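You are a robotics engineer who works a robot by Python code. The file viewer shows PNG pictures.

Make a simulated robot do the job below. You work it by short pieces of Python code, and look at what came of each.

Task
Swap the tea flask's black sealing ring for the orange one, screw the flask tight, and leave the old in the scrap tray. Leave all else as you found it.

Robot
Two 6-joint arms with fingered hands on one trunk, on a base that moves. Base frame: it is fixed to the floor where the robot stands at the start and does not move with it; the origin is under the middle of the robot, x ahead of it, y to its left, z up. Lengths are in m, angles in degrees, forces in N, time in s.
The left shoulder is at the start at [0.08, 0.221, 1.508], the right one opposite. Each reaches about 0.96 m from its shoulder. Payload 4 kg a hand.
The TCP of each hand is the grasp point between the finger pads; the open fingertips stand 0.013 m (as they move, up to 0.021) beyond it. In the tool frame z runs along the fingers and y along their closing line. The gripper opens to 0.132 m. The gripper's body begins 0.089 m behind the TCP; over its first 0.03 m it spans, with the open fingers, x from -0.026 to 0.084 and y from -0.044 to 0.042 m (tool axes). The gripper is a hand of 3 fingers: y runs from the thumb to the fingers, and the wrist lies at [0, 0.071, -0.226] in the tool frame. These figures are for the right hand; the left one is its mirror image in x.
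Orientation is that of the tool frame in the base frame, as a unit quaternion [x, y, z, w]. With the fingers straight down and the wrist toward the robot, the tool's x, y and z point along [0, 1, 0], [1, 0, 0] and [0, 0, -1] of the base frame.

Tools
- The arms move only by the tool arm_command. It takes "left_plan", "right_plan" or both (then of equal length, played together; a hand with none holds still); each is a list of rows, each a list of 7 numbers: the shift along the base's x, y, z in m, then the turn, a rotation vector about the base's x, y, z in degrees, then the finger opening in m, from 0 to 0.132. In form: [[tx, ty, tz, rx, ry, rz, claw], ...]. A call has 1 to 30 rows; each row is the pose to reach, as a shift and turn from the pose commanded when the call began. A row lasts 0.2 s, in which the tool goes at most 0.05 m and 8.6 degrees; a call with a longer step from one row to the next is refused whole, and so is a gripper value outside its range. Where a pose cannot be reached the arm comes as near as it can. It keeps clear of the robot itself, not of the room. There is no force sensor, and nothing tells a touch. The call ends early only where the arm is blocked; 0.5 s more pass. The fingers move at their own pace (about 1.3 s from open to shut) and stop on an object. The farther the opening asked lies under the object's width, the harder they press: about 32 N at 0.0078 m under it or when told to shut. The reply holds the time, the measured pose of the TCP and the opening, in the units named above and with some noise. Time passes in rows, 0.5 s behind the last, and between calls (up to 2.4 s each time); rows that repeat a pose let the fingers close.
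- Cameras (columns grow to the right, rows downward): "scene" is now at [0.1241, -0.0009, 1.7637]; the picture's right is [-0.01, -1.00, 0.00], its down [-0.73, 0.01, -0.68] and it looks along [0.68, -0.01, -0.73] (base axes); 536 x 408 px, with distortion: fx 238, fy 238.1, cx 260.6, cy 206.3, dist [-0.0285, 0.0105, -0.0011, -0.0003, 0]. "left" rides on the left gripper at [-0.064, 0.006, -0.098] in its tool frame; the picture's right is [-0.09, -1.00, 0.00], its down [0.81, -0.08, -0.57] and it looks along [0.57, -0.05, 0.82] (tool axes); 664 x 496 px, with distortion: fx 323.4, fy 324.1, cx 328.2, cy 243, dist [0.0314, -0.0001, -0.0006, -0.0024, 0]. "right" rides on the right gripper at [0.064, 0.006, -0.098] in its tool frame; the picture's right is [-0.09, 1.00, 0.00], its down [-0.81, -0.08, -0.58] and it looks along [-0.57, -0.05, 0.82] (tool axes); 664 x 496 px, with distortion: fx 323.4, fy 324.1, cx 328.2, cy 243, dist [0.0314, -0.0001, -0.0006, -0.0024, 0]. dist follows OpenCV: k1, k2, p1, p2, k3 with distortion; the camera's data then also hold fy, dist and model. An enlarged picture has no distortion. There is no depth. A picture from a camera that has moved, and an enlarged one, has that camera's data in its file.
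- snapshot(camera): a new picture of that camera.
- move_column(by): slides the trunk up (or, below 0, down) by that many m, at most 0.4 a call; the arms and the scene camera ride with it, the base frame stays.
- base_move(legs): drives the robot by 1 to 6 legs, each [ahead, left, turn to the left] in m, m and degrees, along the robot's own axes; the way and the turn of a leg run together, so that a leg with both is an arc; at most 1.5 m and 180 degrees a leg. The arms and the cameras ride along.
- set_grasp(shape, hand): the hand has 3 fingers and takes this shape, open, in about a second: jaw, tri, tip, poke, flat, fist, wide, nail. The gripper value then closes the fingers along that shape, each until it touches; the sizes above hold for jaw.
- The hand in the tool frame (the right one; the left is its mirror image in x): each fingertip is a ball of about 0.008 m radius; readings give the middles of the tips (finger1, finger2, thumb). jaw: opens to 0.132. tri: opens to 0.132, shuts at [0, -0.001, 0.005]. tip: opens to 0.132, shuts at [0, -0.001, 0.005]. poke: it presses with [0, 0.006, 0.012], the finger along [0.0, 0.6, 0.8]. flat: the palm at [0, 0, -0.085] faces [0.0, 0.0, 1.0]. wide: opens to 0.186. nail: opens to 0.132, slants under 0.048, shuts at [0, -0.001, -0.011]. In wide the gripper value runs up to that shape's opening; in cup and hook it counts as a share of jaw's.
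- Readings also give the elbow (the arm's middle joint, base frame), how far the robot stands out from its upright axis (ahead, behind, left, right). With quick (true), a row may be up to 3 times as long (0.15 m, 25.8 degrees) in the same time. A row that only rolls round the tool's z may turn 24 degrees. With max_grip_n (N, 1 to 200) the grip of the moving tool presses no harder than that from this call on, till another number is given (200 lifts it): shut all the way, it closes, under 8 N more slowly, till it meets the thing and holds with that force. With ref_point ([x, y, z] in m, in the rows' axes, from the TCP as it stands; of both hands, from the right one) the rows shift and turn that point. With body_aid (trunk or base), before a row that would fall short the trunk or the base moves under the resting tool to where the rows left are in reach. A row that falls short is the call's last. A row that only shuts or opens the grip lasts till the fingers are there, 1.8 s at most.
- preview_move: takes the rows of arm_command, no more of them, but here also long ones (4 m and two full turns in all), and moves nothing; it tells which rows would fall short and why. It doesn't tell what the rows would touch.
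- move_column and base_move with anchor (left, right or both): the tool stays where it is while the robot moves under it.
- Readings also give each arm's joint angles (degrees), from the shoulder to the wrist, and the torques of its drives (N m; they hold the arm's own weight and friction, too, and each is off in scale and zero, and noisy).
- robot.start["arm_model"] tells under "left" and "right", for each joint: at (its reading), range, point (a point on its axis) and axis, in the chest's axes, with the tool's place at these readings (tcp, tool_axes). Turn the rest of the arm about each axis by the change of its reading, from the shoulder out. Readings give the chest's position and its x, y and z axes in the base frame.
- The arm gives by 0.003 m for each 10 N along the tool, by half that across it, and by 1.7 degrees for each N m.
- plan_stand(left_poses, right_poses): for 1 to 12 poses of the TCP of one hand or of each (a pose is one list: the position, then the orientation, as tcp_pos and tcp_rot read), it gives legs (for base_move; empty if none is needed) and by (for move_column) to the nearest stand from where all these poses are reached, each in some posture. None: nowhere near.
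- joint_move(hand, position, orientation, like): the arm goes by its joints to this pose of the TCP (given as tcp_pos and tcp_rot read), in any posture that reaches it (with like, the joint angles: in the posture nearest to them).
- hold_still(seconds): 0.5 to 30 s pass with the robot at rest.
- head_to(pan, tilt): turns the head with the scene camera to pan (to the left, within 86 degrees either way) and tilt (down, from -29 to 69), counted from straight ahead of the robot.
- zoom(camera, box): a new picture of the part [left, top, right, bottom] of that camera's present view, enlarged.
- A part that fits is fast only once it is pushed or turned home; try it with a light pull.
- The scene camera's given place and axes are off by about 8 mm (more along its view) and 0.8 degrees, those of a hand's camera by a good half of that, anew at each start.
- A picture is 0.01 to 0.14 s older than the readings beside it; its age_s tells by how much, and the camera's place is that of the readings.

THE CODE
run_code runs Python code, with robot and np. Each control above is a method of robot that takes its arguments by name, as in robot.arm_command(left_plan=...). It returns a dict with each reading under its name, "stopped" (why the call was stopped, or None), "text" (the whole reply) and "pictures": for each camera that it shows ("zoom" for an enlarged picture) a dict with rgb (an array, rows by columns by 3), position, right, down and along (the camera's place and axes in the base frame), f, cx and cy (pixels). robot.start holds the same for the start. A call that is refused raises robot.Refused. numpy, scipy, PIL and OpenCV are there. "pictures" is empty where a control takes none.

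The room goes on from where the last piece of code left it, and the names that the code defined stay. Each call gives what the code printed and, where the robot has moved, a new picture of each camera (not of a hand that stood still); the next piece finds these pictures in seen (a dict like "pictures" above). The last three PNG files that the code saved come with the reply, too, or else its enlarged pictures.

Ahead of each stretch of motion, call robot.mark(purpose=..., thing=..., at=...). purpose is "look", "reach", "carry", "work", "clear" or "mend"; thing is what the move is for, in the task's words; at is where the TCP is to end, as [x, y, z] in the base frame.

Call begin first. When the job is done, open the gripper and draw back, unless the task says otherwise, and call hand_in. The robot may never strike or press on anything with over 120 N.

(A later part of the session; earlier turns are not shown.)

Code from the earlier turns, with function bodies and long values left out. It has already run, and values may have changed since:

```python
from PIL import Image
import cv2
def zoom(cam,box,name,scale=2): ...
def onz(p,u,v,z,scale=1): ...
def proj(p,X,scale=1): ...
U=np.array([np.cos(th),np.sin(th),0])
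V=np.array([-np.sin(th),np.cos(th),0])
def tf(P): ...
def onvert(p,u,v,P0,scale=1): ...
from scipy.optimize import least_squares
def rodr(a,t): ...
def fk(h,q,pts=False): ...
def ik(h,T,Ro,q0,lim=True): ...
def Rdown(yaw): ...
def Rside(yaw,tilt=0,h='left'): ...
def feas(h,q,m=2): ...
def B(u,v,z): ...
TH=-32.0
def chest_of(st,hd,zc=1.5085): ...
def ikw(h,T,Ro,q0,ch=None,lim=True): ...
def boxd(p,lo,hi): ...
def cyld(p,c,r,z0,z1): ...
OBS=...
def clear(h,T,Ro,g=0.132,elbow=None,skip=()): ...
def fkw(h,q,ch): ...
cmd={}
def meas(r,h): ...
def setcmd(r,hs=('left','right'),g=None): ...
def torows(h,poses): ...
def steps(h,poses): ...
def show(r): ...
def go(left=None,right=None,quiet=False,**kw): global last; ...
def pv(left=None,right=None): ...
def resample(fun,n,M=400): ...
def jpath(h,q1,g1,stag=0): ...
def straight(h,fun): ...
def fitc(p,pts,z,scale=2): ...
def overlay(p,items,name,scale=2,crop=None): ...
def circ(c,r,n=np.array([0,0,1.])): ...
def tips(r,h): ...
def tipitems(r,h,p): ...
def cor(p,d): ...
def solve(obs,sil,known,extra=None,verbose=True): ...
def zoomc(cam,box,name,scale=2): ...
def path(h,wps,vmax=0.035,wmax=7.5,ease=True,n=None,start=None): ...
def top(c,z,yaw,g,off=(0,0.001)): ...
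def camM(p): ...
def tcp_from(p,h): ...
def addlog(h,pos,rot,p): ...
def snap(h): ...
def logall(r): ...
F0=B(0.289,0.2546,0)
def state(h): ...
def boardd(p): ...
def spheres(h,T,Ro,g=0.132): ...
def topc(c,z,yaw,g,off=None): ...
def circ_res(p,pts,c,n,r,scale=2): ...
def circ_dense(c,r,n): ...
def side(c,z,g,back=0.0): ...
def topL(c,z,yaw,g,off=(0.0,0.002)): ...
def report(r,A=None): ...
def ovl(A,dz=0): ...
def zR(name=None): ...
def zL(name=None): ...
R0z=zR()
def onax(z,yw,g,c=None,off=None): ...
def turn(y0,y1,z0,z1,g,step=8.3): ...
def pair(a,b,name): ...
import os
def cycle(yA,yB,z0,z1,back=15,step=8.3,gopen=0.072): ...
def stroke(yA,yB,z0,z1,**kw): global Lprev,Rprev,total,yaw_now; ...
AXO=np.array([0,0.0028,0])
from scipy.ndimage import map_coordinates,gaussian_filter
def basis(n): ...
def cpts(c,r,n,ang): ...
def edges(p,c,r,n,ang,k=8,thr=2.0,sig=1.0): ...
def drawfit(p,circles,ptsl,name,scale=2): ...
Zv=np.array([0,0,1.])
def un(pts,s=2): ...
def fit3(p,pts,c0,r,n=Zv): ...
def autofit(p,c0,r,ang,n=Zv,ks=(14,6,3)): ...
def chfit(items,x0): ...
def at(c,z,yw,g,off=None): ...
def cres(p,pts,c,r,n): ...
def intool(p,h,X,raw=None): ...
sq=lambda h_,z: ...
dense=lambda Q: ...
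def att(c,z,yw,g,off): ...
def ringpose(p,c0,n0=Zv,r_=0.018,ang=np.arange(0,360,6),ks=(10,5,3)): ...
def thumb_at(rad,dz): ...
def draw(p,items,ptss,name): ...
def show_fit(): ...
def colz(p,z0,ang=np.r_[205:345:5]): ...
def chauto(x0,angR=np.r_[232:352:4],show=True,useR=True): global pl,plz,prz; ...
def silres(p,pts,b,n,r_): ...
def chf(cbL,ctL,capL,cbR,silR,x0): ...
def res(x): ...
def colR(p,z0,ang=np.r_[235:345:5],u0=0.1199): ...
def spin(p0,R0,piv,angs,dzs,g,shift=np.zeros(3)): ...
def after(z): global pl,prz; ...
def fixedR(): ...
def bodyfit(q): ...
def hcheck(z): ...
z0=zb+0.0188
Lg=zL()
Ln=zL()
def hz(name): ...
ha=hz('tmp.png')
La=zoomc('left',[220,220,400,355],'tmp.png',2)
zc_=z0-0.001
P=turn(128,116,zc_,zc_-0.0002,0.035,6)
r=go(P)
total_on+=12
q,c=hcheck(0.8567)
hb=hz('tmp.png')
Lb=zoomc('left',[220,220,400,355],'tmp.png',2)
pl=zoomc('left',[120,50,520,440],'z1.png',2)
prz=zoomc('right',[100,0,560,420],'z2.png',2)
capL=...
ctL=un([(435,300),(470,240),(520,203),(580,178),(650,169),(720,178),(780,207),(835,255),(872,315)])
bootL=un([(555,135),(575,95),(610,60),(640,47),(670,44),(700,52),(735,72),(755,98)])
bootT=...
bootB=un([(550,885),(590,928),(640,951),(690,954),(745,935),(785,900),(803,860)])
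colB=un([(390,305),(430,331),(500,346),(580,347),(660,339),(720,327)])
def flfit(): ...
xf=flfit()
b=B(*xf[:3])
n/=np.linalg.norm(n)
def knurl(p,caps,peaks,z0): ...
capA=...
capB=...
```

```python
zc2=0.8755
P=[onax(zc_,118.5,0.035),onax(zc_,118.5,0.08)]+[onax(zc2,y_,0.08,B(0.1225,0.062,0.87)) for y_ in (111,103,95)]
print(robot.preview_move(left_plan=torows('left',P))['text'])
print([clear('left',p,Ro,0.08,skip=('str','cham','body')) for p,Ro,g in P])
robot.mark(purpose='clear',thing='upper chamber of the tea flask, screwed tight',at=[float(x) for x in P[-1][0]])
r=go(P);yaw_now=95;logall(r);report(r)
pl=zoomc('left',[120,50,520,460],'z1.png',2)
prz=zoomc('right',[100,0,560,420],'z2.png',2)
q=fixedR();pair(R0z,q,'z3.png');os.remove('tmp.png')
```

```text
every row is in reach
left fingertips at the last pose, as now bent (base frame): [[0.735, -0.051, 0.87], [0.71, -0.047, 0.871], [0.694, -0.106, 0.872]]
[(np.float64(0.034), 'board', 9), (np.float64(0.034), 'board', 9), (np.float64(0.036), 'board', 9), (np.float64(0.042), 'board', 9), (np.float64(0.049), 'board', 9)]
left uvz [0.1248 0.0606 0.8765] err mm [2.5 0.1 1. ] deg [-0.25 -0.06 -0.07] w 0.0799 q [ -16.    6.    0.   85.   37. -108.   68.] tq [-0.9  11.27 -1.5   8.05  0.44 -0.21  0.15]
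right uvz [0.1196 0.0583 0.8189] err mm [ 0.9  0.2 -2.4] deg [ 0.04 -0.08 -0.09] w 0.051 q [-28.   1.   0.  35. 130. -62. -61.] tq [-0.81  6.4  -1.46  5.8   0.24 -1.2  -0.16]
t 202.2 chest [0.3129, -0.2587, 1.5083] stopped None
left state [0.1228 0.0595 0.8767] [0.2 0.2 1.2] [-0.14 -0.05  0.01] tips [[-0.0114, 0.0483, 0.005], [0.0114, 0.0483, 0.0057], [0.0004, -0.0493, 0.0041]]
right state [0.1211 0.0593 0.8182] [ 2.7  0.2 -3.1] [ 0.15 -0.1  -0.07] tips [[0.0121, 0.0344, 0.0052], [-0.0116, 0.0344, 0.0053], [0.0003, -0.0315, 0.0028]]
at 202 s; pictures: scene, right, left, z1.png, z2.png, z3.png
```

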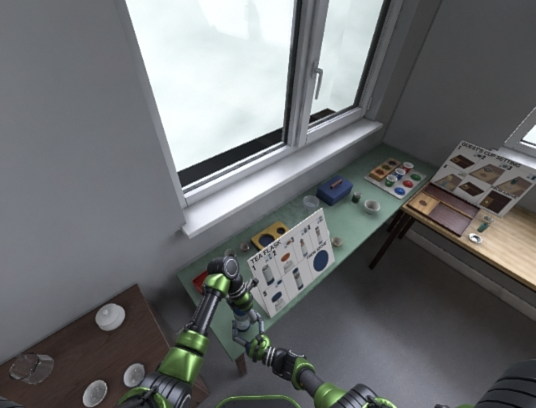

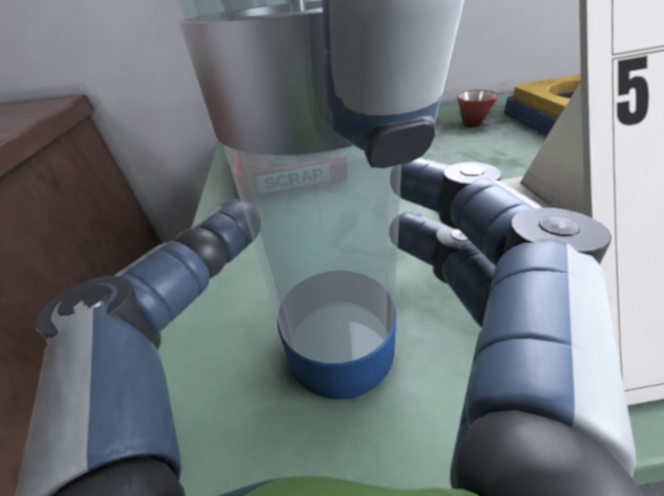

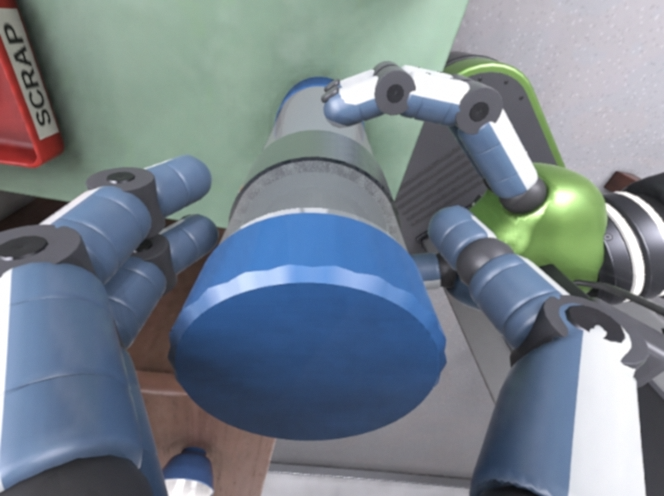

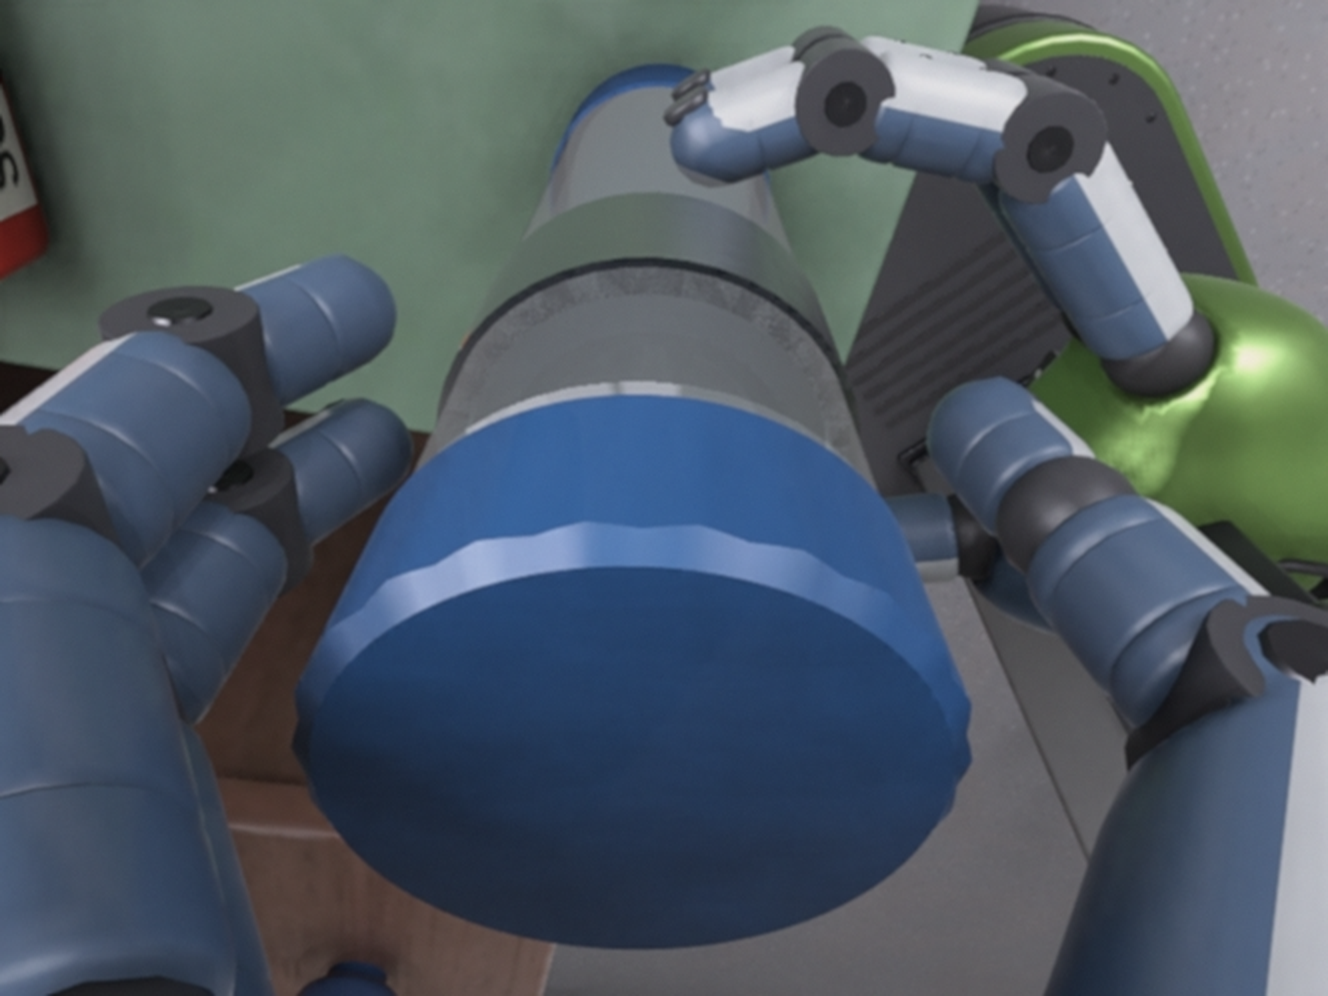

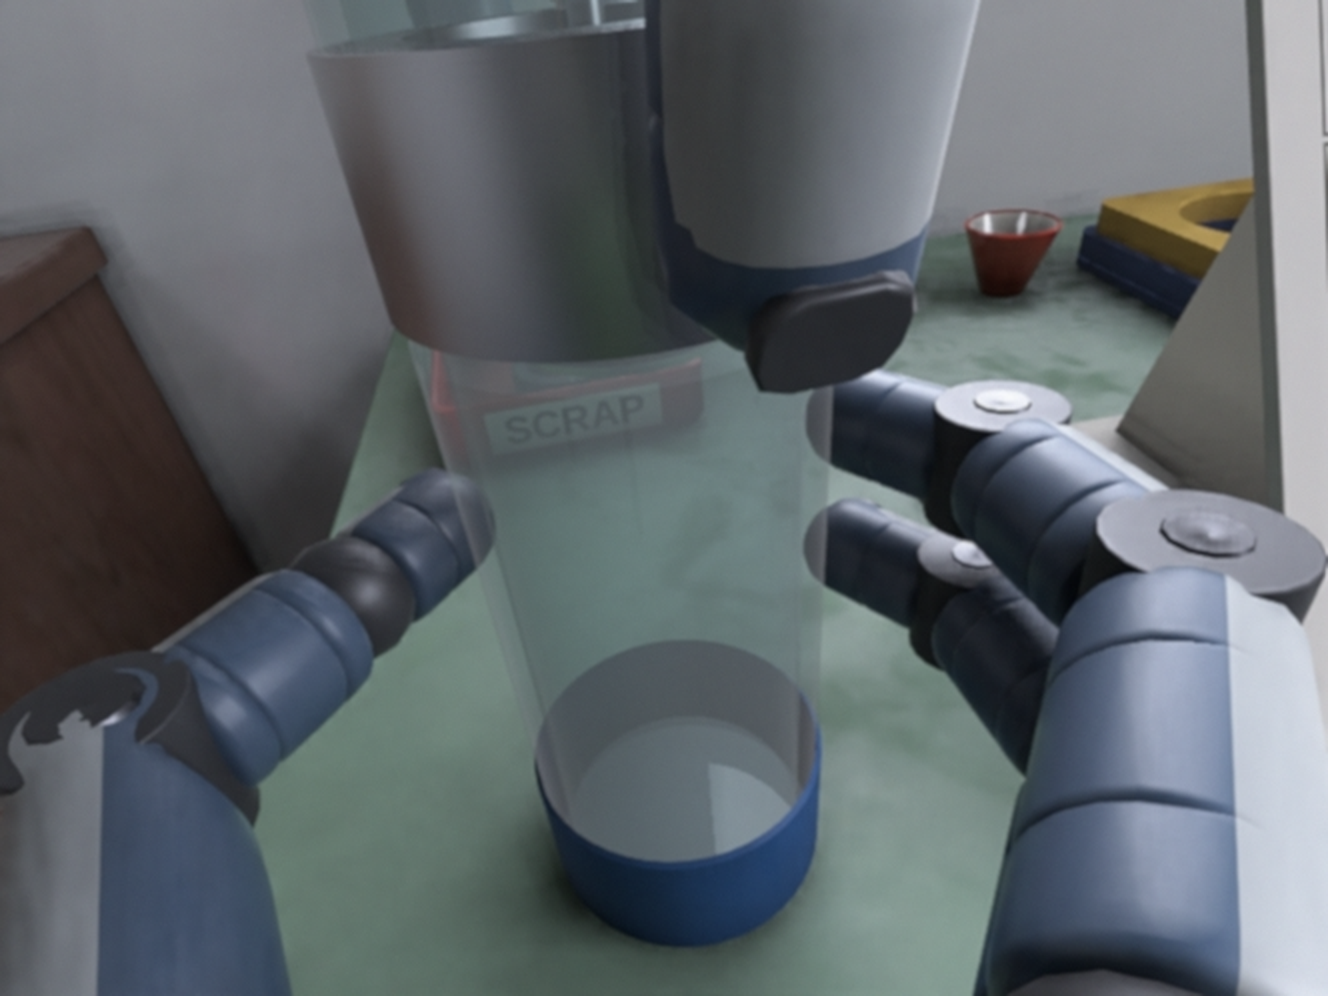

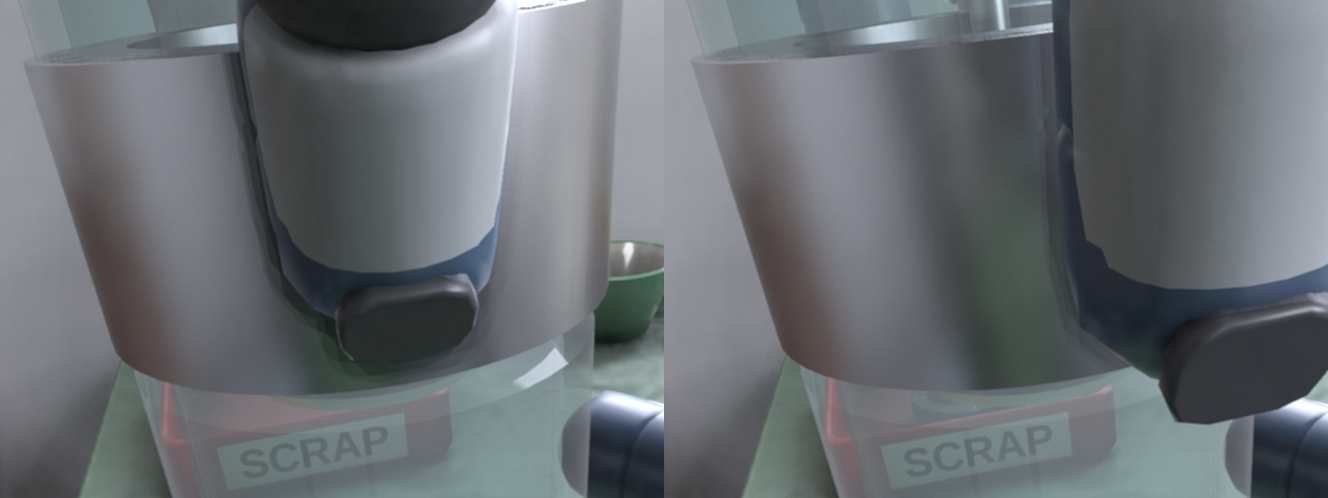

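```python
qs=[fixedR() for _ in range(4)];qa=dict(qs[0]);qa['rgb']=np.mean([x['rgb'] for x in qs],0).astype(np.uint8);os.remove('tmp.png')
def crop(p):
    a=p['rgb'][330:460,110:480].astype(float);lo,hi=np.percentile(a,1),np.percentile(a,99)
    return cv2.resize(np.clip((a-lo)/(hi-lo)*255,0,255).astype(np.uint8),None,fx=3.5,fy=3.5,interpolation=cv2.INTER_CUBIC)
Image.fromarray(np.vstack([crop(R0z),crop(qa)])).save('z1.png')
def prof(p,c0,c1,r0,r1):
    a=gaussian_filter(p['rgb'].astype(float),(1.0,0,0))[r0:r1,c0:c1].mean(1);g=np.linalg.norm(a[2:]-a[:-2],axis=1);j=g.argmax()
    j=min(max(j,1),len(g)-2);d=(g[j-1]-g[j+1])/(2*(g[j-1]-2*g[j]+g[j+1]));return round(r0+1+j+d,2),round(g[j],1)
for nm,p in (('ref',R0z),('now',qa)):
    print(nm,'collar',prof(p,235,262,380,400),'shoulder',prof(p,250,285,420,436))
print(colR(qa,0.857,np.r_[200:280:4]),colR(R0z,0.857,np.r_[200:280:4]))
```

```text
ref collar (np.float64(394.1), np.float64(21.2)) shoulder (np.float64(432.04), np.float64(9.4))
now collar (np.float64(389.81), np.float64(17.6)) shoulder (np.float64(426.83), np.float64(9.0))
(array([0.1203, 0.8569]), np.float64(0.068), 20) (array([0.12  , 0.8565]), np.float64(0.047), 20)
at 202 s; pictures: z1.png
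```

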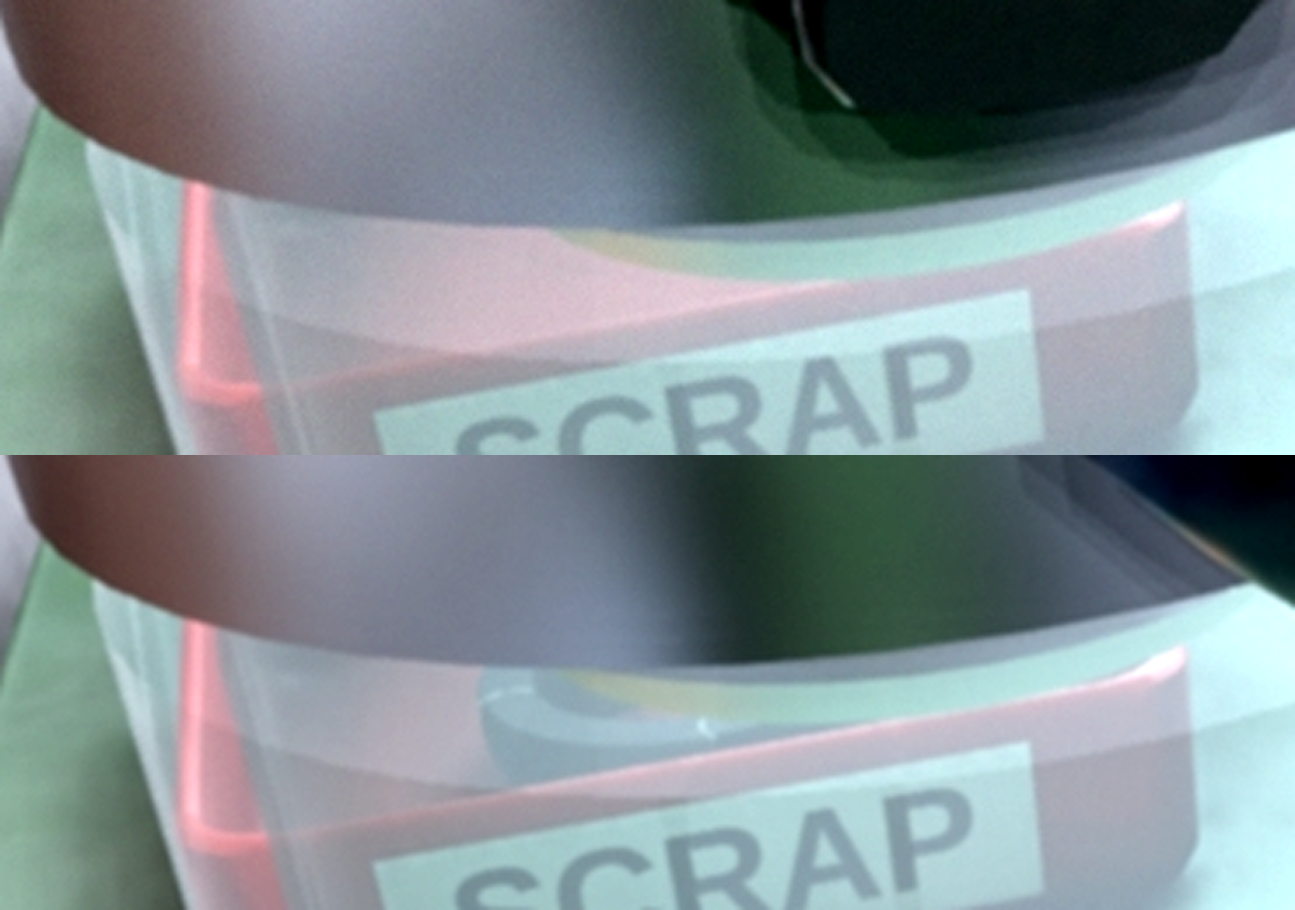

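```python
print('F0',tf(np.array([F0[0],F0[1],0.73])))
capL=un([(310,735),(330,675),(400,620),(500,582),(620,566),(730,576),(840,615),(920,675),(953,750),(935,815),(870,880),(770,930),(640,949),(520,935),(410,890),(335,815)])
c,e=fit3(pl,capL,B(0.121,0.061,0.935),0.0272);print('cap',tf(c),e,intool(pl,'left',c))
pR,RR,_=cmd['right']
PR=[(pR,RR,0.088)]+path('right',[(pR-RR[:,2]*0.05+0.002*Zv,RR,0.09),(B(0.099,-0.066,0.853),RR,0.10)],start=(pR,RR,0.088),vmax=0.03)
for p,Ro,g in PR: print('R',tf(p).round(3),clear('right',p,Ro,g,skip=('str','cham')))
print(robot.preview_move(right_plan=torows('right',PR))['text'])
Fb=B(0.289,0.2546,0.73)
Acn=B(0.1222,0.0622,0.87)
g_=onax(0.8755,95,0.035,Acn)
def fl(c,z,yw): return onax(z,yw,0.035,c)
wps=[fl(Acn,0.895,97),fl(B(0.116,0.10,0),0.918,112),fl(B(0.120,0.185,0),0.920,142),fl(B(0.19,0.262,0),0.920,170),fl(B(0.26,0.262,0),0.912,183),fl(Fb,0.893,186)]
PC=path('left',wps,vmax=0.026,start=g_)
print(len(PC))
for p,Ro,g in PC:
    ax_=p+Ro@AXO;fc=min((round(f(tf(ax_+dz*Zv))-0.03,3),n) for dz in (-0.115,-0.08,-0.04,0,0.03) for n,f in OBS.items() if n not in('body','cham','str','table'))
    print(tf(p).round(3),clear('left',p,Ro,0.055,skip=('str','cham','body')),fc)
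for z in (0.8755,0.92,0.97):
    p,Ro,g=fl(Fb,z,186);print(z,clear('left',p,Ro,0.085,skip=('str','cham','body')))
print(robot.preview_move(left_plan=torows('left',PC+[fl(Fb,0.8755,186)]))['text'])
```

```text
F0 [0.289  0.2546 0.73  ]
cap [0.1214 0.0614 0.9349] 0.21726158511891944 [ 0.0012  0.002  -0.0582]
R [0.119 0.058 0.821] (np.float64(0.013), 'body', 1)
R [0.116 0.04  0.822] (np.float64(0.015), 'body', 0)
R [0.112 0.019 0.825] (np.float64(0.025), 'body', 0)
R [ 0.108 -0.006  0.83 ] (np.float64(0.043), 'body', 0)
R [ 0.104 -0.03   0.837] (np.float64(0.065), 'body', 0)
R [ 0.101 -0.05   0.845] (np.float64(0.083), 'body', 0)
R [ 0.099 -0.066  0.853] (np.float64(0.098), 'body', 0)
every row is in reach
right fingertips at the last pose, as now bent (base frame): [[0.65, -0.191, 0.863], [0.649, -0.192, 0.84], [0.599, -0.148, 0.852]]
19
[0.123 0.059 0.892] (np.float64(0.055), 'board', 9) (np.float64(0.069), 'board')
[0.122 0.063 0.903] (np.float64(0.053), 'board', 9) (np.float64(0.07), 'board')
[0.12  0.076 0.912] (np.float64(0.044), 'board', 9) (np.float64(0.072), 'board')
[0.117 0.094 0.918] (np.float64(0.035), 'board', 9) (np.float64(0.075), 'board')
[0.116 0.11  0.919] (np.float64(0.032), 'board', 9) (np.float64(0.076), 'board')
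[0.115 0.128 0.919] (np.float64(0.039), 'board', 9) (np.float64(0.078), 'board')
[0.115 0.149 0.92 ] (np.float64(0.055), 'board', 9) (np.float64(0.071), 'tray')
[0.117 0.169 0.92 ] (np.float64(0.052), 'board', 5) (np.float64(0.054), 'tray')
[0.124 0.187 0.92 ] (np.float64(0.042), 'board', 5) (np.float64(0.04), 'tray')
[0.137 0.206 0.92 ] (np.float64(0.038), 'board', 5) (np.float64(0.028), 'tray')
[0.154 0.227 0.92 ] (np.float64(0.048), 'board', 5) (np.float64(0.019), 'tray')
[0.173 0.246 0.92 ] (np.float64(0.068), 'board', 5) (np.float64(0.018), 'tray')
[0.191 0.26  0.92 ] (np.float64(0.077), 'board', 8) (np.float64(0.02), 'tray')
[0.21  0.267 0.919] (np.float64(0.08), 'board', 8) (np.float64(0.027), 'tray')
[0.231 0.267 0.917] (np.float64(0.078), 'board', 8) (np.float64(0.04), 'tray')
[0.25  0.264 0.915] (np.float64(0.074), 'board', 8) (np.float64(0.054), 'tray')
[0.266 0.262 0.911] (np.float64(0.071), 'board', 8) (np.float64(0.067), 'tray')
[0.28  0.259 0.903] (np.float64(0.065), 'board', 8) (np.float64(0.076), 'tray')
[0.292 0.255 0.893] (np.float64(0.058), 'board', 8) (np.float64(0.086), 'tray')
0.8755 (np.float64(0.054), 'board', 8)
0.92 (np.float64(0.069), 'board', 8)
0.97 (np.float64(0.074), 'board', 3)
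every row is in reach
left fingertips at the last pose, as now bent (base frame): [[0.917, 0.029, 0.87], [0.906, 0.008, 0.87], [0.999, -0.024, 0.871]]
at 202 s; pictures: scene
```

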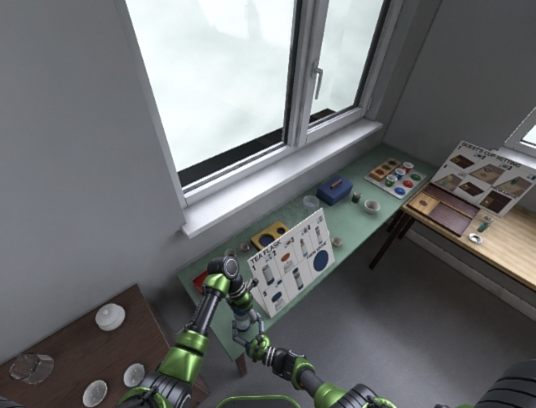

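```python
p0,R0,_=cmd['left']
robot.mark(purpose='reach',thing='tea flask',at=[float(x) for x in p0])
r=go(left=[(p0,R0,0.035)],quiet=True);Lc=zL()
robot.mark(purpose='clear',thing='body of the tea flask (right hand lets go)',at=[float(x) for x in PR[-1][0]])
r=go(right=PR);Lc2=zL()
robot.mark(purpose='carry',thing='tea flask back to its place',at=[float(x) for x in fl(Fb,0.8755,186)[0]])
r=go(left=[(p0+0.006*Zv,R0,0.035),PC[0]]);logall(r);report(r)
Lc3=zL();pair(Lc,Lc3,'z1.png');os.remove('tmp.png')
prz=zoomc('right',[180,60,480,380],'z2.png',2)
```

```text
left uvz [0.1231 0.06   0.8742] err mm [ 0.7  0.5 -1.3] deg [ 0.11 -0.03  0.07] w 0.0513 q [ -16.    6.    0.   84.   36. -108.   68.] tq [-0.67 11.54 -1.67  8.5   0.82 -0.26  0.14]
right uvz [ 0.0999 -0.0649  0.8519] err mm [ 1.4  0.4 -1.1] deg [0.02 0.18 0.01] w 0.0989 q [-23. -23.   0.  65. 122. -61. -53.] tq [-0.25 -1.77 -1.55  6.29  0.21 -1.01 -0.17]
t 206.5 chest [0.3118, -0.2588, 1.5074] stopped None
left uvz [0.1237 0.0598 0.8929] err mm [ 1.2 -0.3  0.9] deg [-0.06  0.25  0.11] w 0.0513 q [ -16.    5.    0.   88.   38. -109.   71.] tq [-0.75 12.26 -1.63  9.66  0.62 -0.04  0.07]
right uvz [ 0.1    -0.0649  0.852 ] err mm [ 1.5  0.4 -1. ] deg [ 0.19  0.16 -0.17] w 0.0989 q [-23. -23.   0.  65. 123. -61. -53.] tq [-0.52 -1.24 -1.29  5.92  0.32 -0.94 -0.18]
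t 207.6 chest [0.3121, -0.2587, 1.5074] stopped None
left state [0.1239 0.0588 0.8924] [ 0.8 -1.2  0.4] [-0.06  0.15 -0.04] tips [[-0.0116, 0.0348, 0.0055], [0.0115, 0.0359, 0.0052], [0.0003, -0.0313, 0.0028]]
right state [ 0.101  -0.0639  0.852 ] [ 2.8  0.7 -1. ] [ 0.22 -0.02 -0.08] tips [[0.0119, 0.0585, 0.0049], [-0.0121, 0.0586, 0.0048], [0.0006, -0.0591, 0.004]]
at 208 s; pictures: scene, right, left, z1.png, z2.png
```

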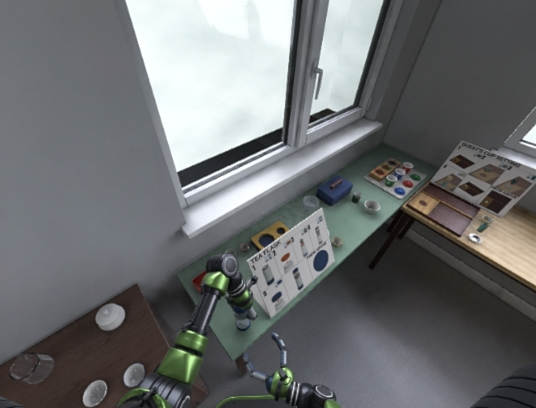

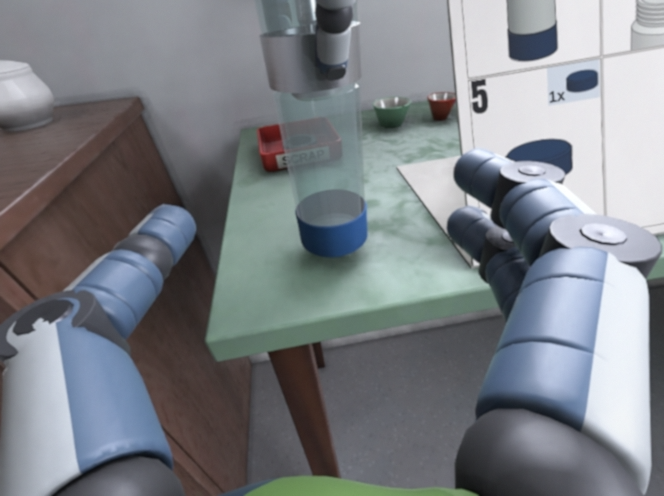

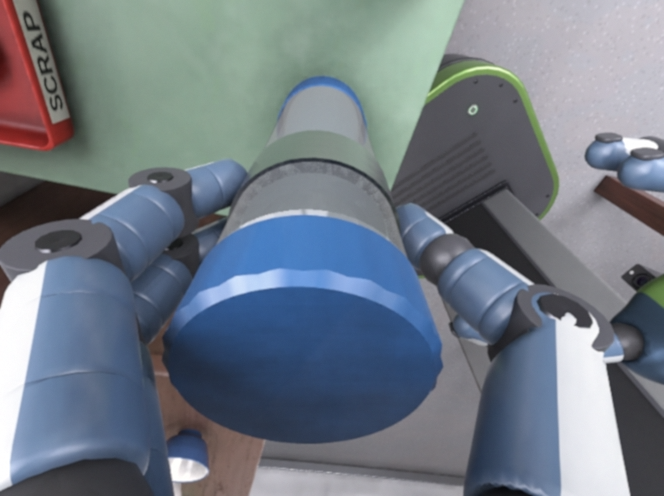

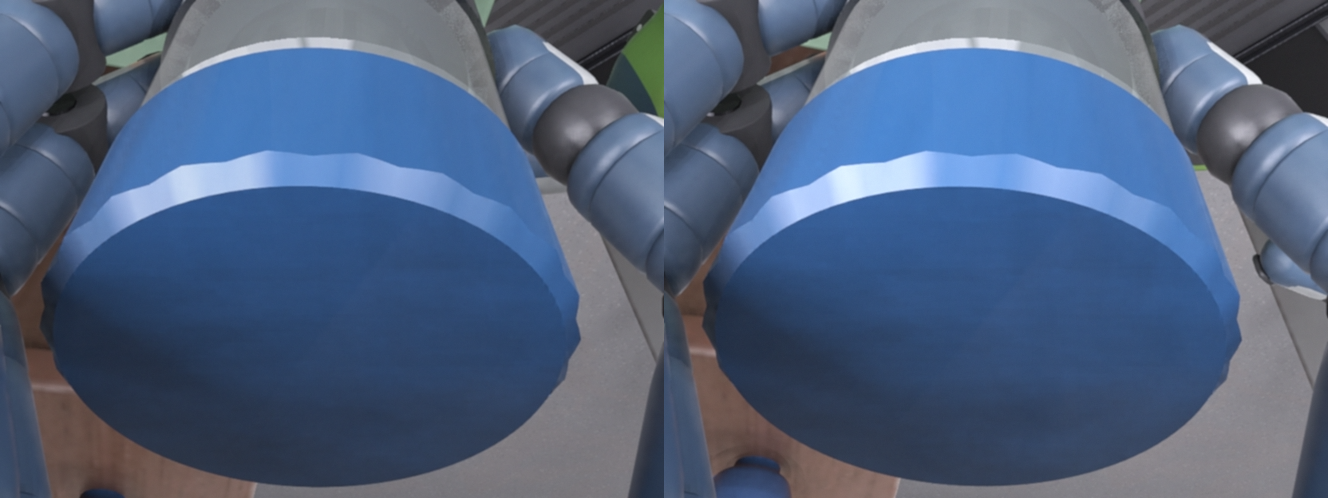

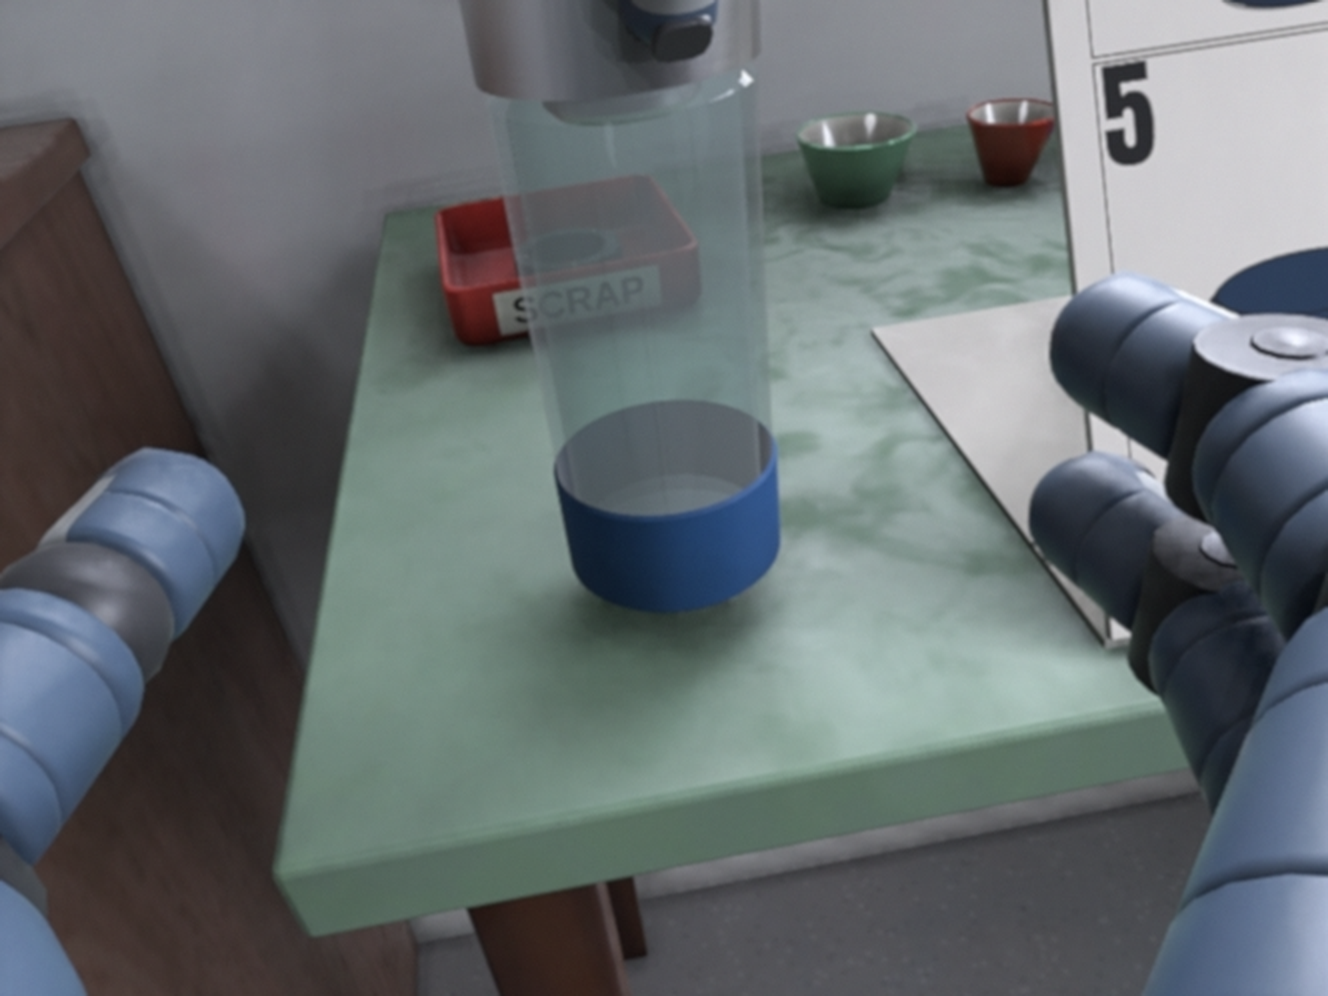

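```python
r=go(left=PC[1:]+[fl(Fb,0.885,186)]);logall(r);report(r)
Lc4=zL();pair(Lc3,Lc4,'z1.png');os.remove('tmp.png')
pl=zoomc('left',[220,30,430,190],'z2.png',2)
ps=zoom('scene',[180,215,330,327],'z3.png',2)
```

```text
left uvz [0.293  0.253  0.8846] err mm [ 0.  -2.3 -0.4] deg [ 0.16 -0.04  0.17] w 0.0513 q [-13.  34.   0.  44.  27. -46. 136.] tq [ 0.71 22.72 -2.03 10.16  0.44  0.68  0.08]
right uvz [ 0.1002 -0.0649  0.852 ] err mm [ 1.6  0.3 -1. ] deg [ 0.19  0.16 -0.17] w 0.0989 q [-23. -23.   0.  65. 123. -61. -53.] tq [-0.19 -1.37 -1.39  5.89  0.25 -0.97 -0.18]
t 211.9 chest [0.3136, -0.2594, 1.5086] stopped None
left state [0.2918 0.2534 0.8861] [-0.7 -1.3  1.1] [ 0.25 -0.05  0.19] tips [[-0.0116, 0.0348, 0.0055], [0.0115, 0.0359, 0.0052], [0.0003, -0.0313, 0.0028]]
right state [ 0.1011 -0.0641  0.852 ] [ 2.8  0.5 -1. ] [ 0.22 -0.02 -0.08] tips [[0.0119, 0.0585, 0.0049], [-0.0121, 0.0586, 0.0048], [0.0006, -0.0591, 0.004]]
at 212 s; pictures: scene, left, z1.png, z2.png, z3.png
```

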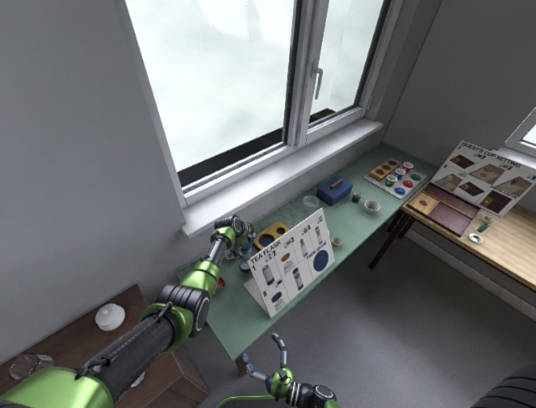

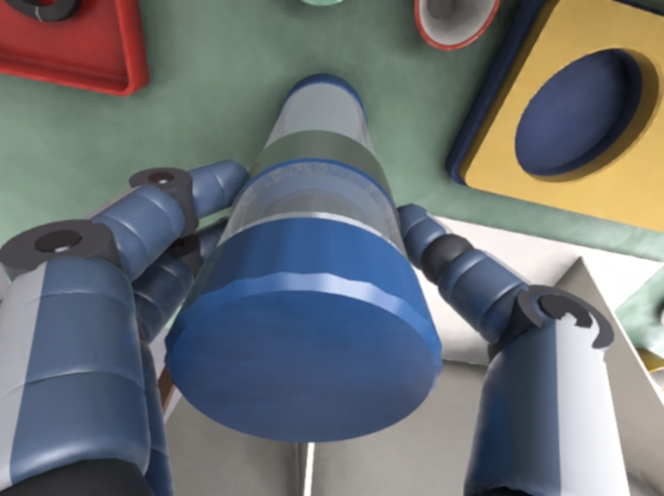

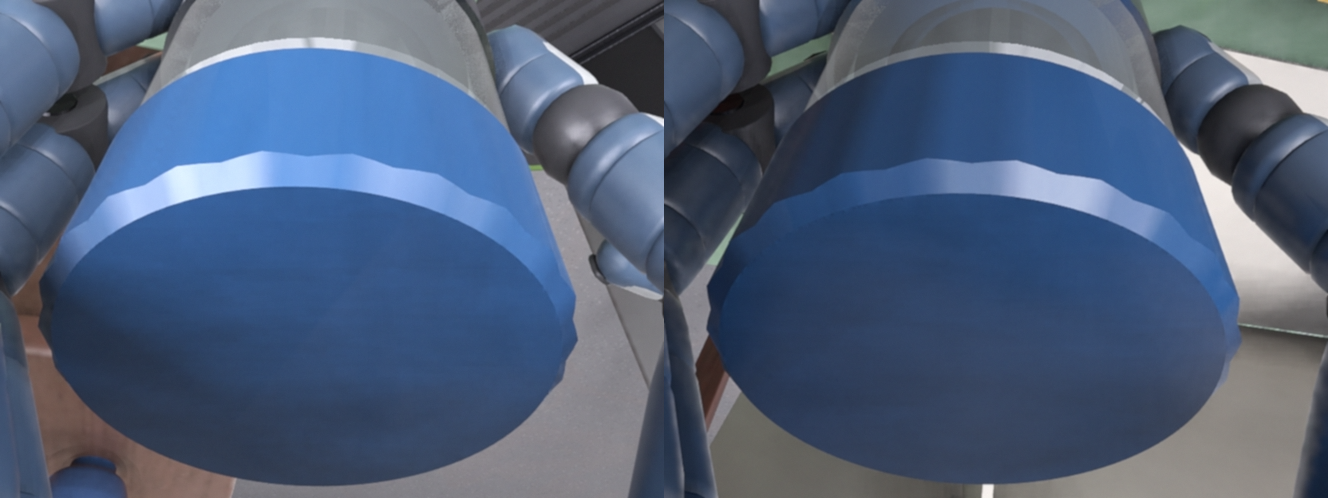

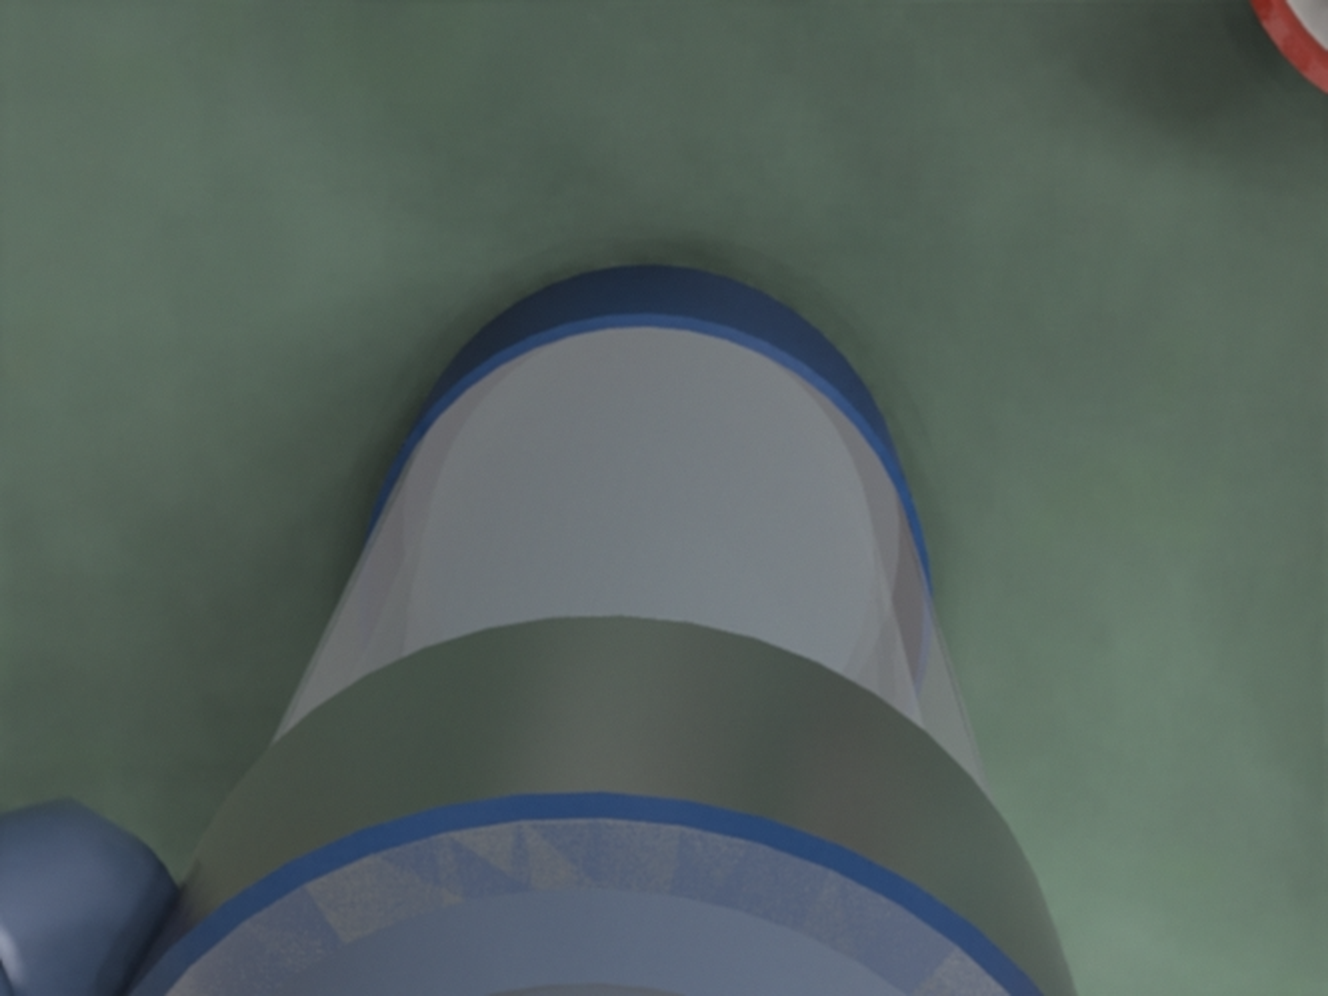

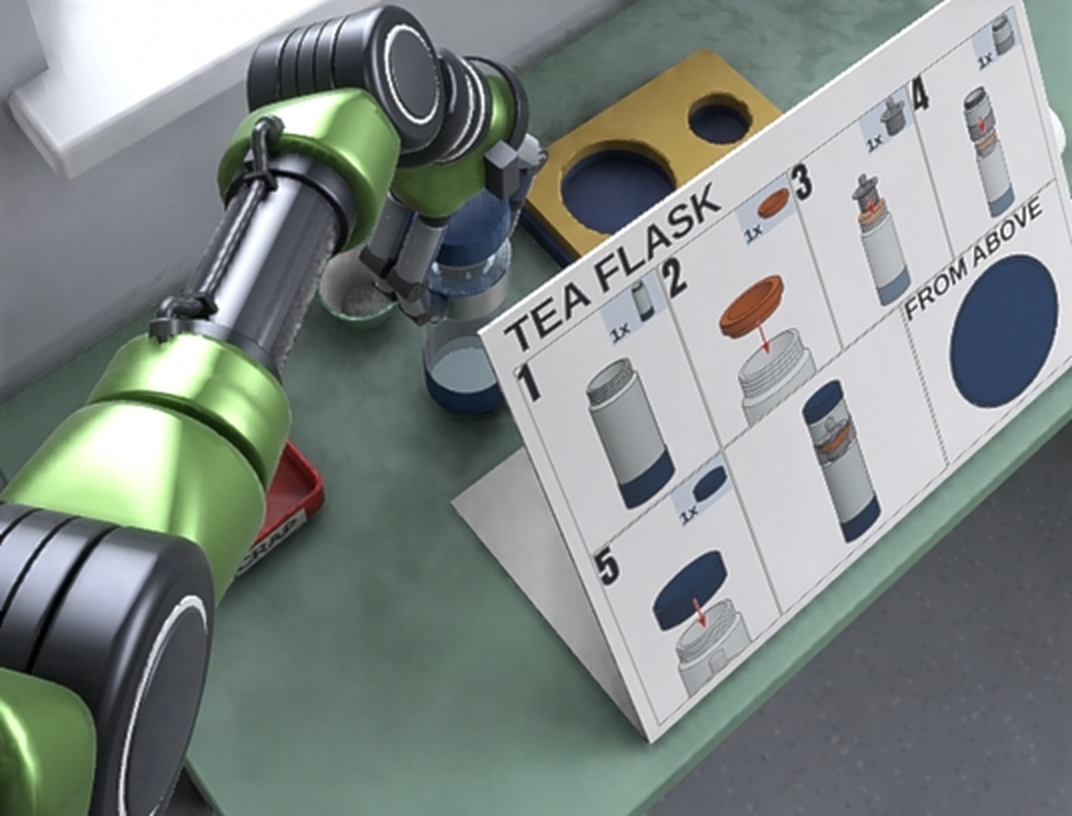

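```python
r=go(left=[fl(Fb,z,186) for z in (0.881,0.8775,0.8755)]);logall(r);report(r)
Lc5=zL();pair(Lc4,Lc5,'z1.png');os.remove('tmp.png')
pl=zoomc('left',[220,30,430,190],'z2.png',2)
p0,R0,_=cmd['left']
rel=[(p0+0.0005*Zv,R0,0.082)]
wps=[(p0+0.045*Zv,R0,0.084),(p0+0.088*Zv-0.004*U,R0,0.088),(B(0.22,0.262,0.992),Rdown(181+TH),0.1),(B(0.11,0.245,1.0),Rdown(175+TH),0.1)]
PB=rel+path('left',wps,start=rel[-1],vmax=0.032)
OBS['flask']=lambda p:np.hypot(max(np.hypot(p[0]-0.289,p[1]-0.2546)-0.0303,0),max(p[2]-0.9355,0))
for p,Ro,g in PB: print(tf(p).round(3),clear('left',p,Ro,g,skip=('str','cham','body')),clear('left',p,Ro,g,skip=('str','cham','body','flask')))
print(robot.preview_move(left_plan=torows('left',PB))['text'])
```

```text
left uvz [0.2925 0.2556 0.8759] err mm [0.9 0.2 0.4] deg [ 0.16 -0.04  0.17] w 0.0513 q [-12.  35.   0.  41.  28. -44. 134.] tq [ 0.18 20.6  -1.55  9.22  0.39  0.59  0.12]
right uvz [ 0.1003 -0.0649  0.8521] err mm [ 1.7  0.3 -0.9] deg [ 0.19  0.16 -0.17] w 0.0989 q [-23. -23.   0.  65. 123. -61. -53.] tq [-0.46 -1.47 -1.41  5.83  0.29 -0.99 -0.2 ]
t 212.9 chest [0.3137, -0.2595, 1.5086] stopped None
left state [0.2927 0.2543 0.8765] [ 0.5 -1.   1. ] [ 0.14 -0.03  0.16] tips [[-0.0116, 0.0348, 0.0055], [0.0115, 0.0359, 0.0052], [0.0003, -0.0313, 0.0028]]
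right state [ 0.1012 -0.064   0.852 ] [ 3.   0.5 -1. ] [ 0.23 -0.02 -0.09] tips [[0.0119, 0.0585, 0.0049], [-0.0121, 0.0586, 0.0048], [0.0006, -0.0591, 0.004]]
[0.292 0.255 0.876] (np.float64(0.008), 'flask', 0) (np.float64(0.054), 'board', 8)
[0.292 0.255 0.895] (np.float64(0.009), 'flask', 1) (np.float64(0.059), 'board', 8)
[0.292 0.255 0.916] (np.float64(0.009), 'flask', 0) (np.float64(0.067), 'board', 8)
[0.291 0.255 0.942] (np.float64(0.011), 'flask', 0) (np.float64(0.07), 'board', 3)
[0.287 0.255 0.966] (np.float64(0.024), 'flask', 2) (np.float64(0.073), 'board', 3)
[0.265 0.258 0.981] (np.float64(0.032), 'flask', 2) (np.float64(0.083), 'board', 0)
[0.23  0.262 0.99 ] (np.float64(0.042), 'flask', 2) (np.float64(0.097), 'board', 0)
[0.201 0.261 0.994] (np.float64(0.046), 'flask', 2) (np.float64(0.098), 'board', 2)
[0.175 0.258 0.997] (np.float64(0.054), 'flask', 2) (np.float64(0.094), 'board', 2)
[0.151 0.255 0.999] (np.float64(0.069), 'flask', 2) (np.float64(0.09), 'board', 2)
[0.13 0.25 1.  ] (np.float64(0.085), 'flask', 2) (np.float64(0.089), 'board', 2)
[0.11  0.245 1.   ] (np.float64(0.092), 'board', 2) (np.float64(0.092), 'board', 2)
every row is in reach
left fingertips at the last pose, as now bent (base frame): [[0.774, 0.116, 0.995], [0.759, 0.097, 0.995], [0.821, 0.066, 0.997]]
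at 213 s; pictures: scene, left, z1.png, z2.png
```

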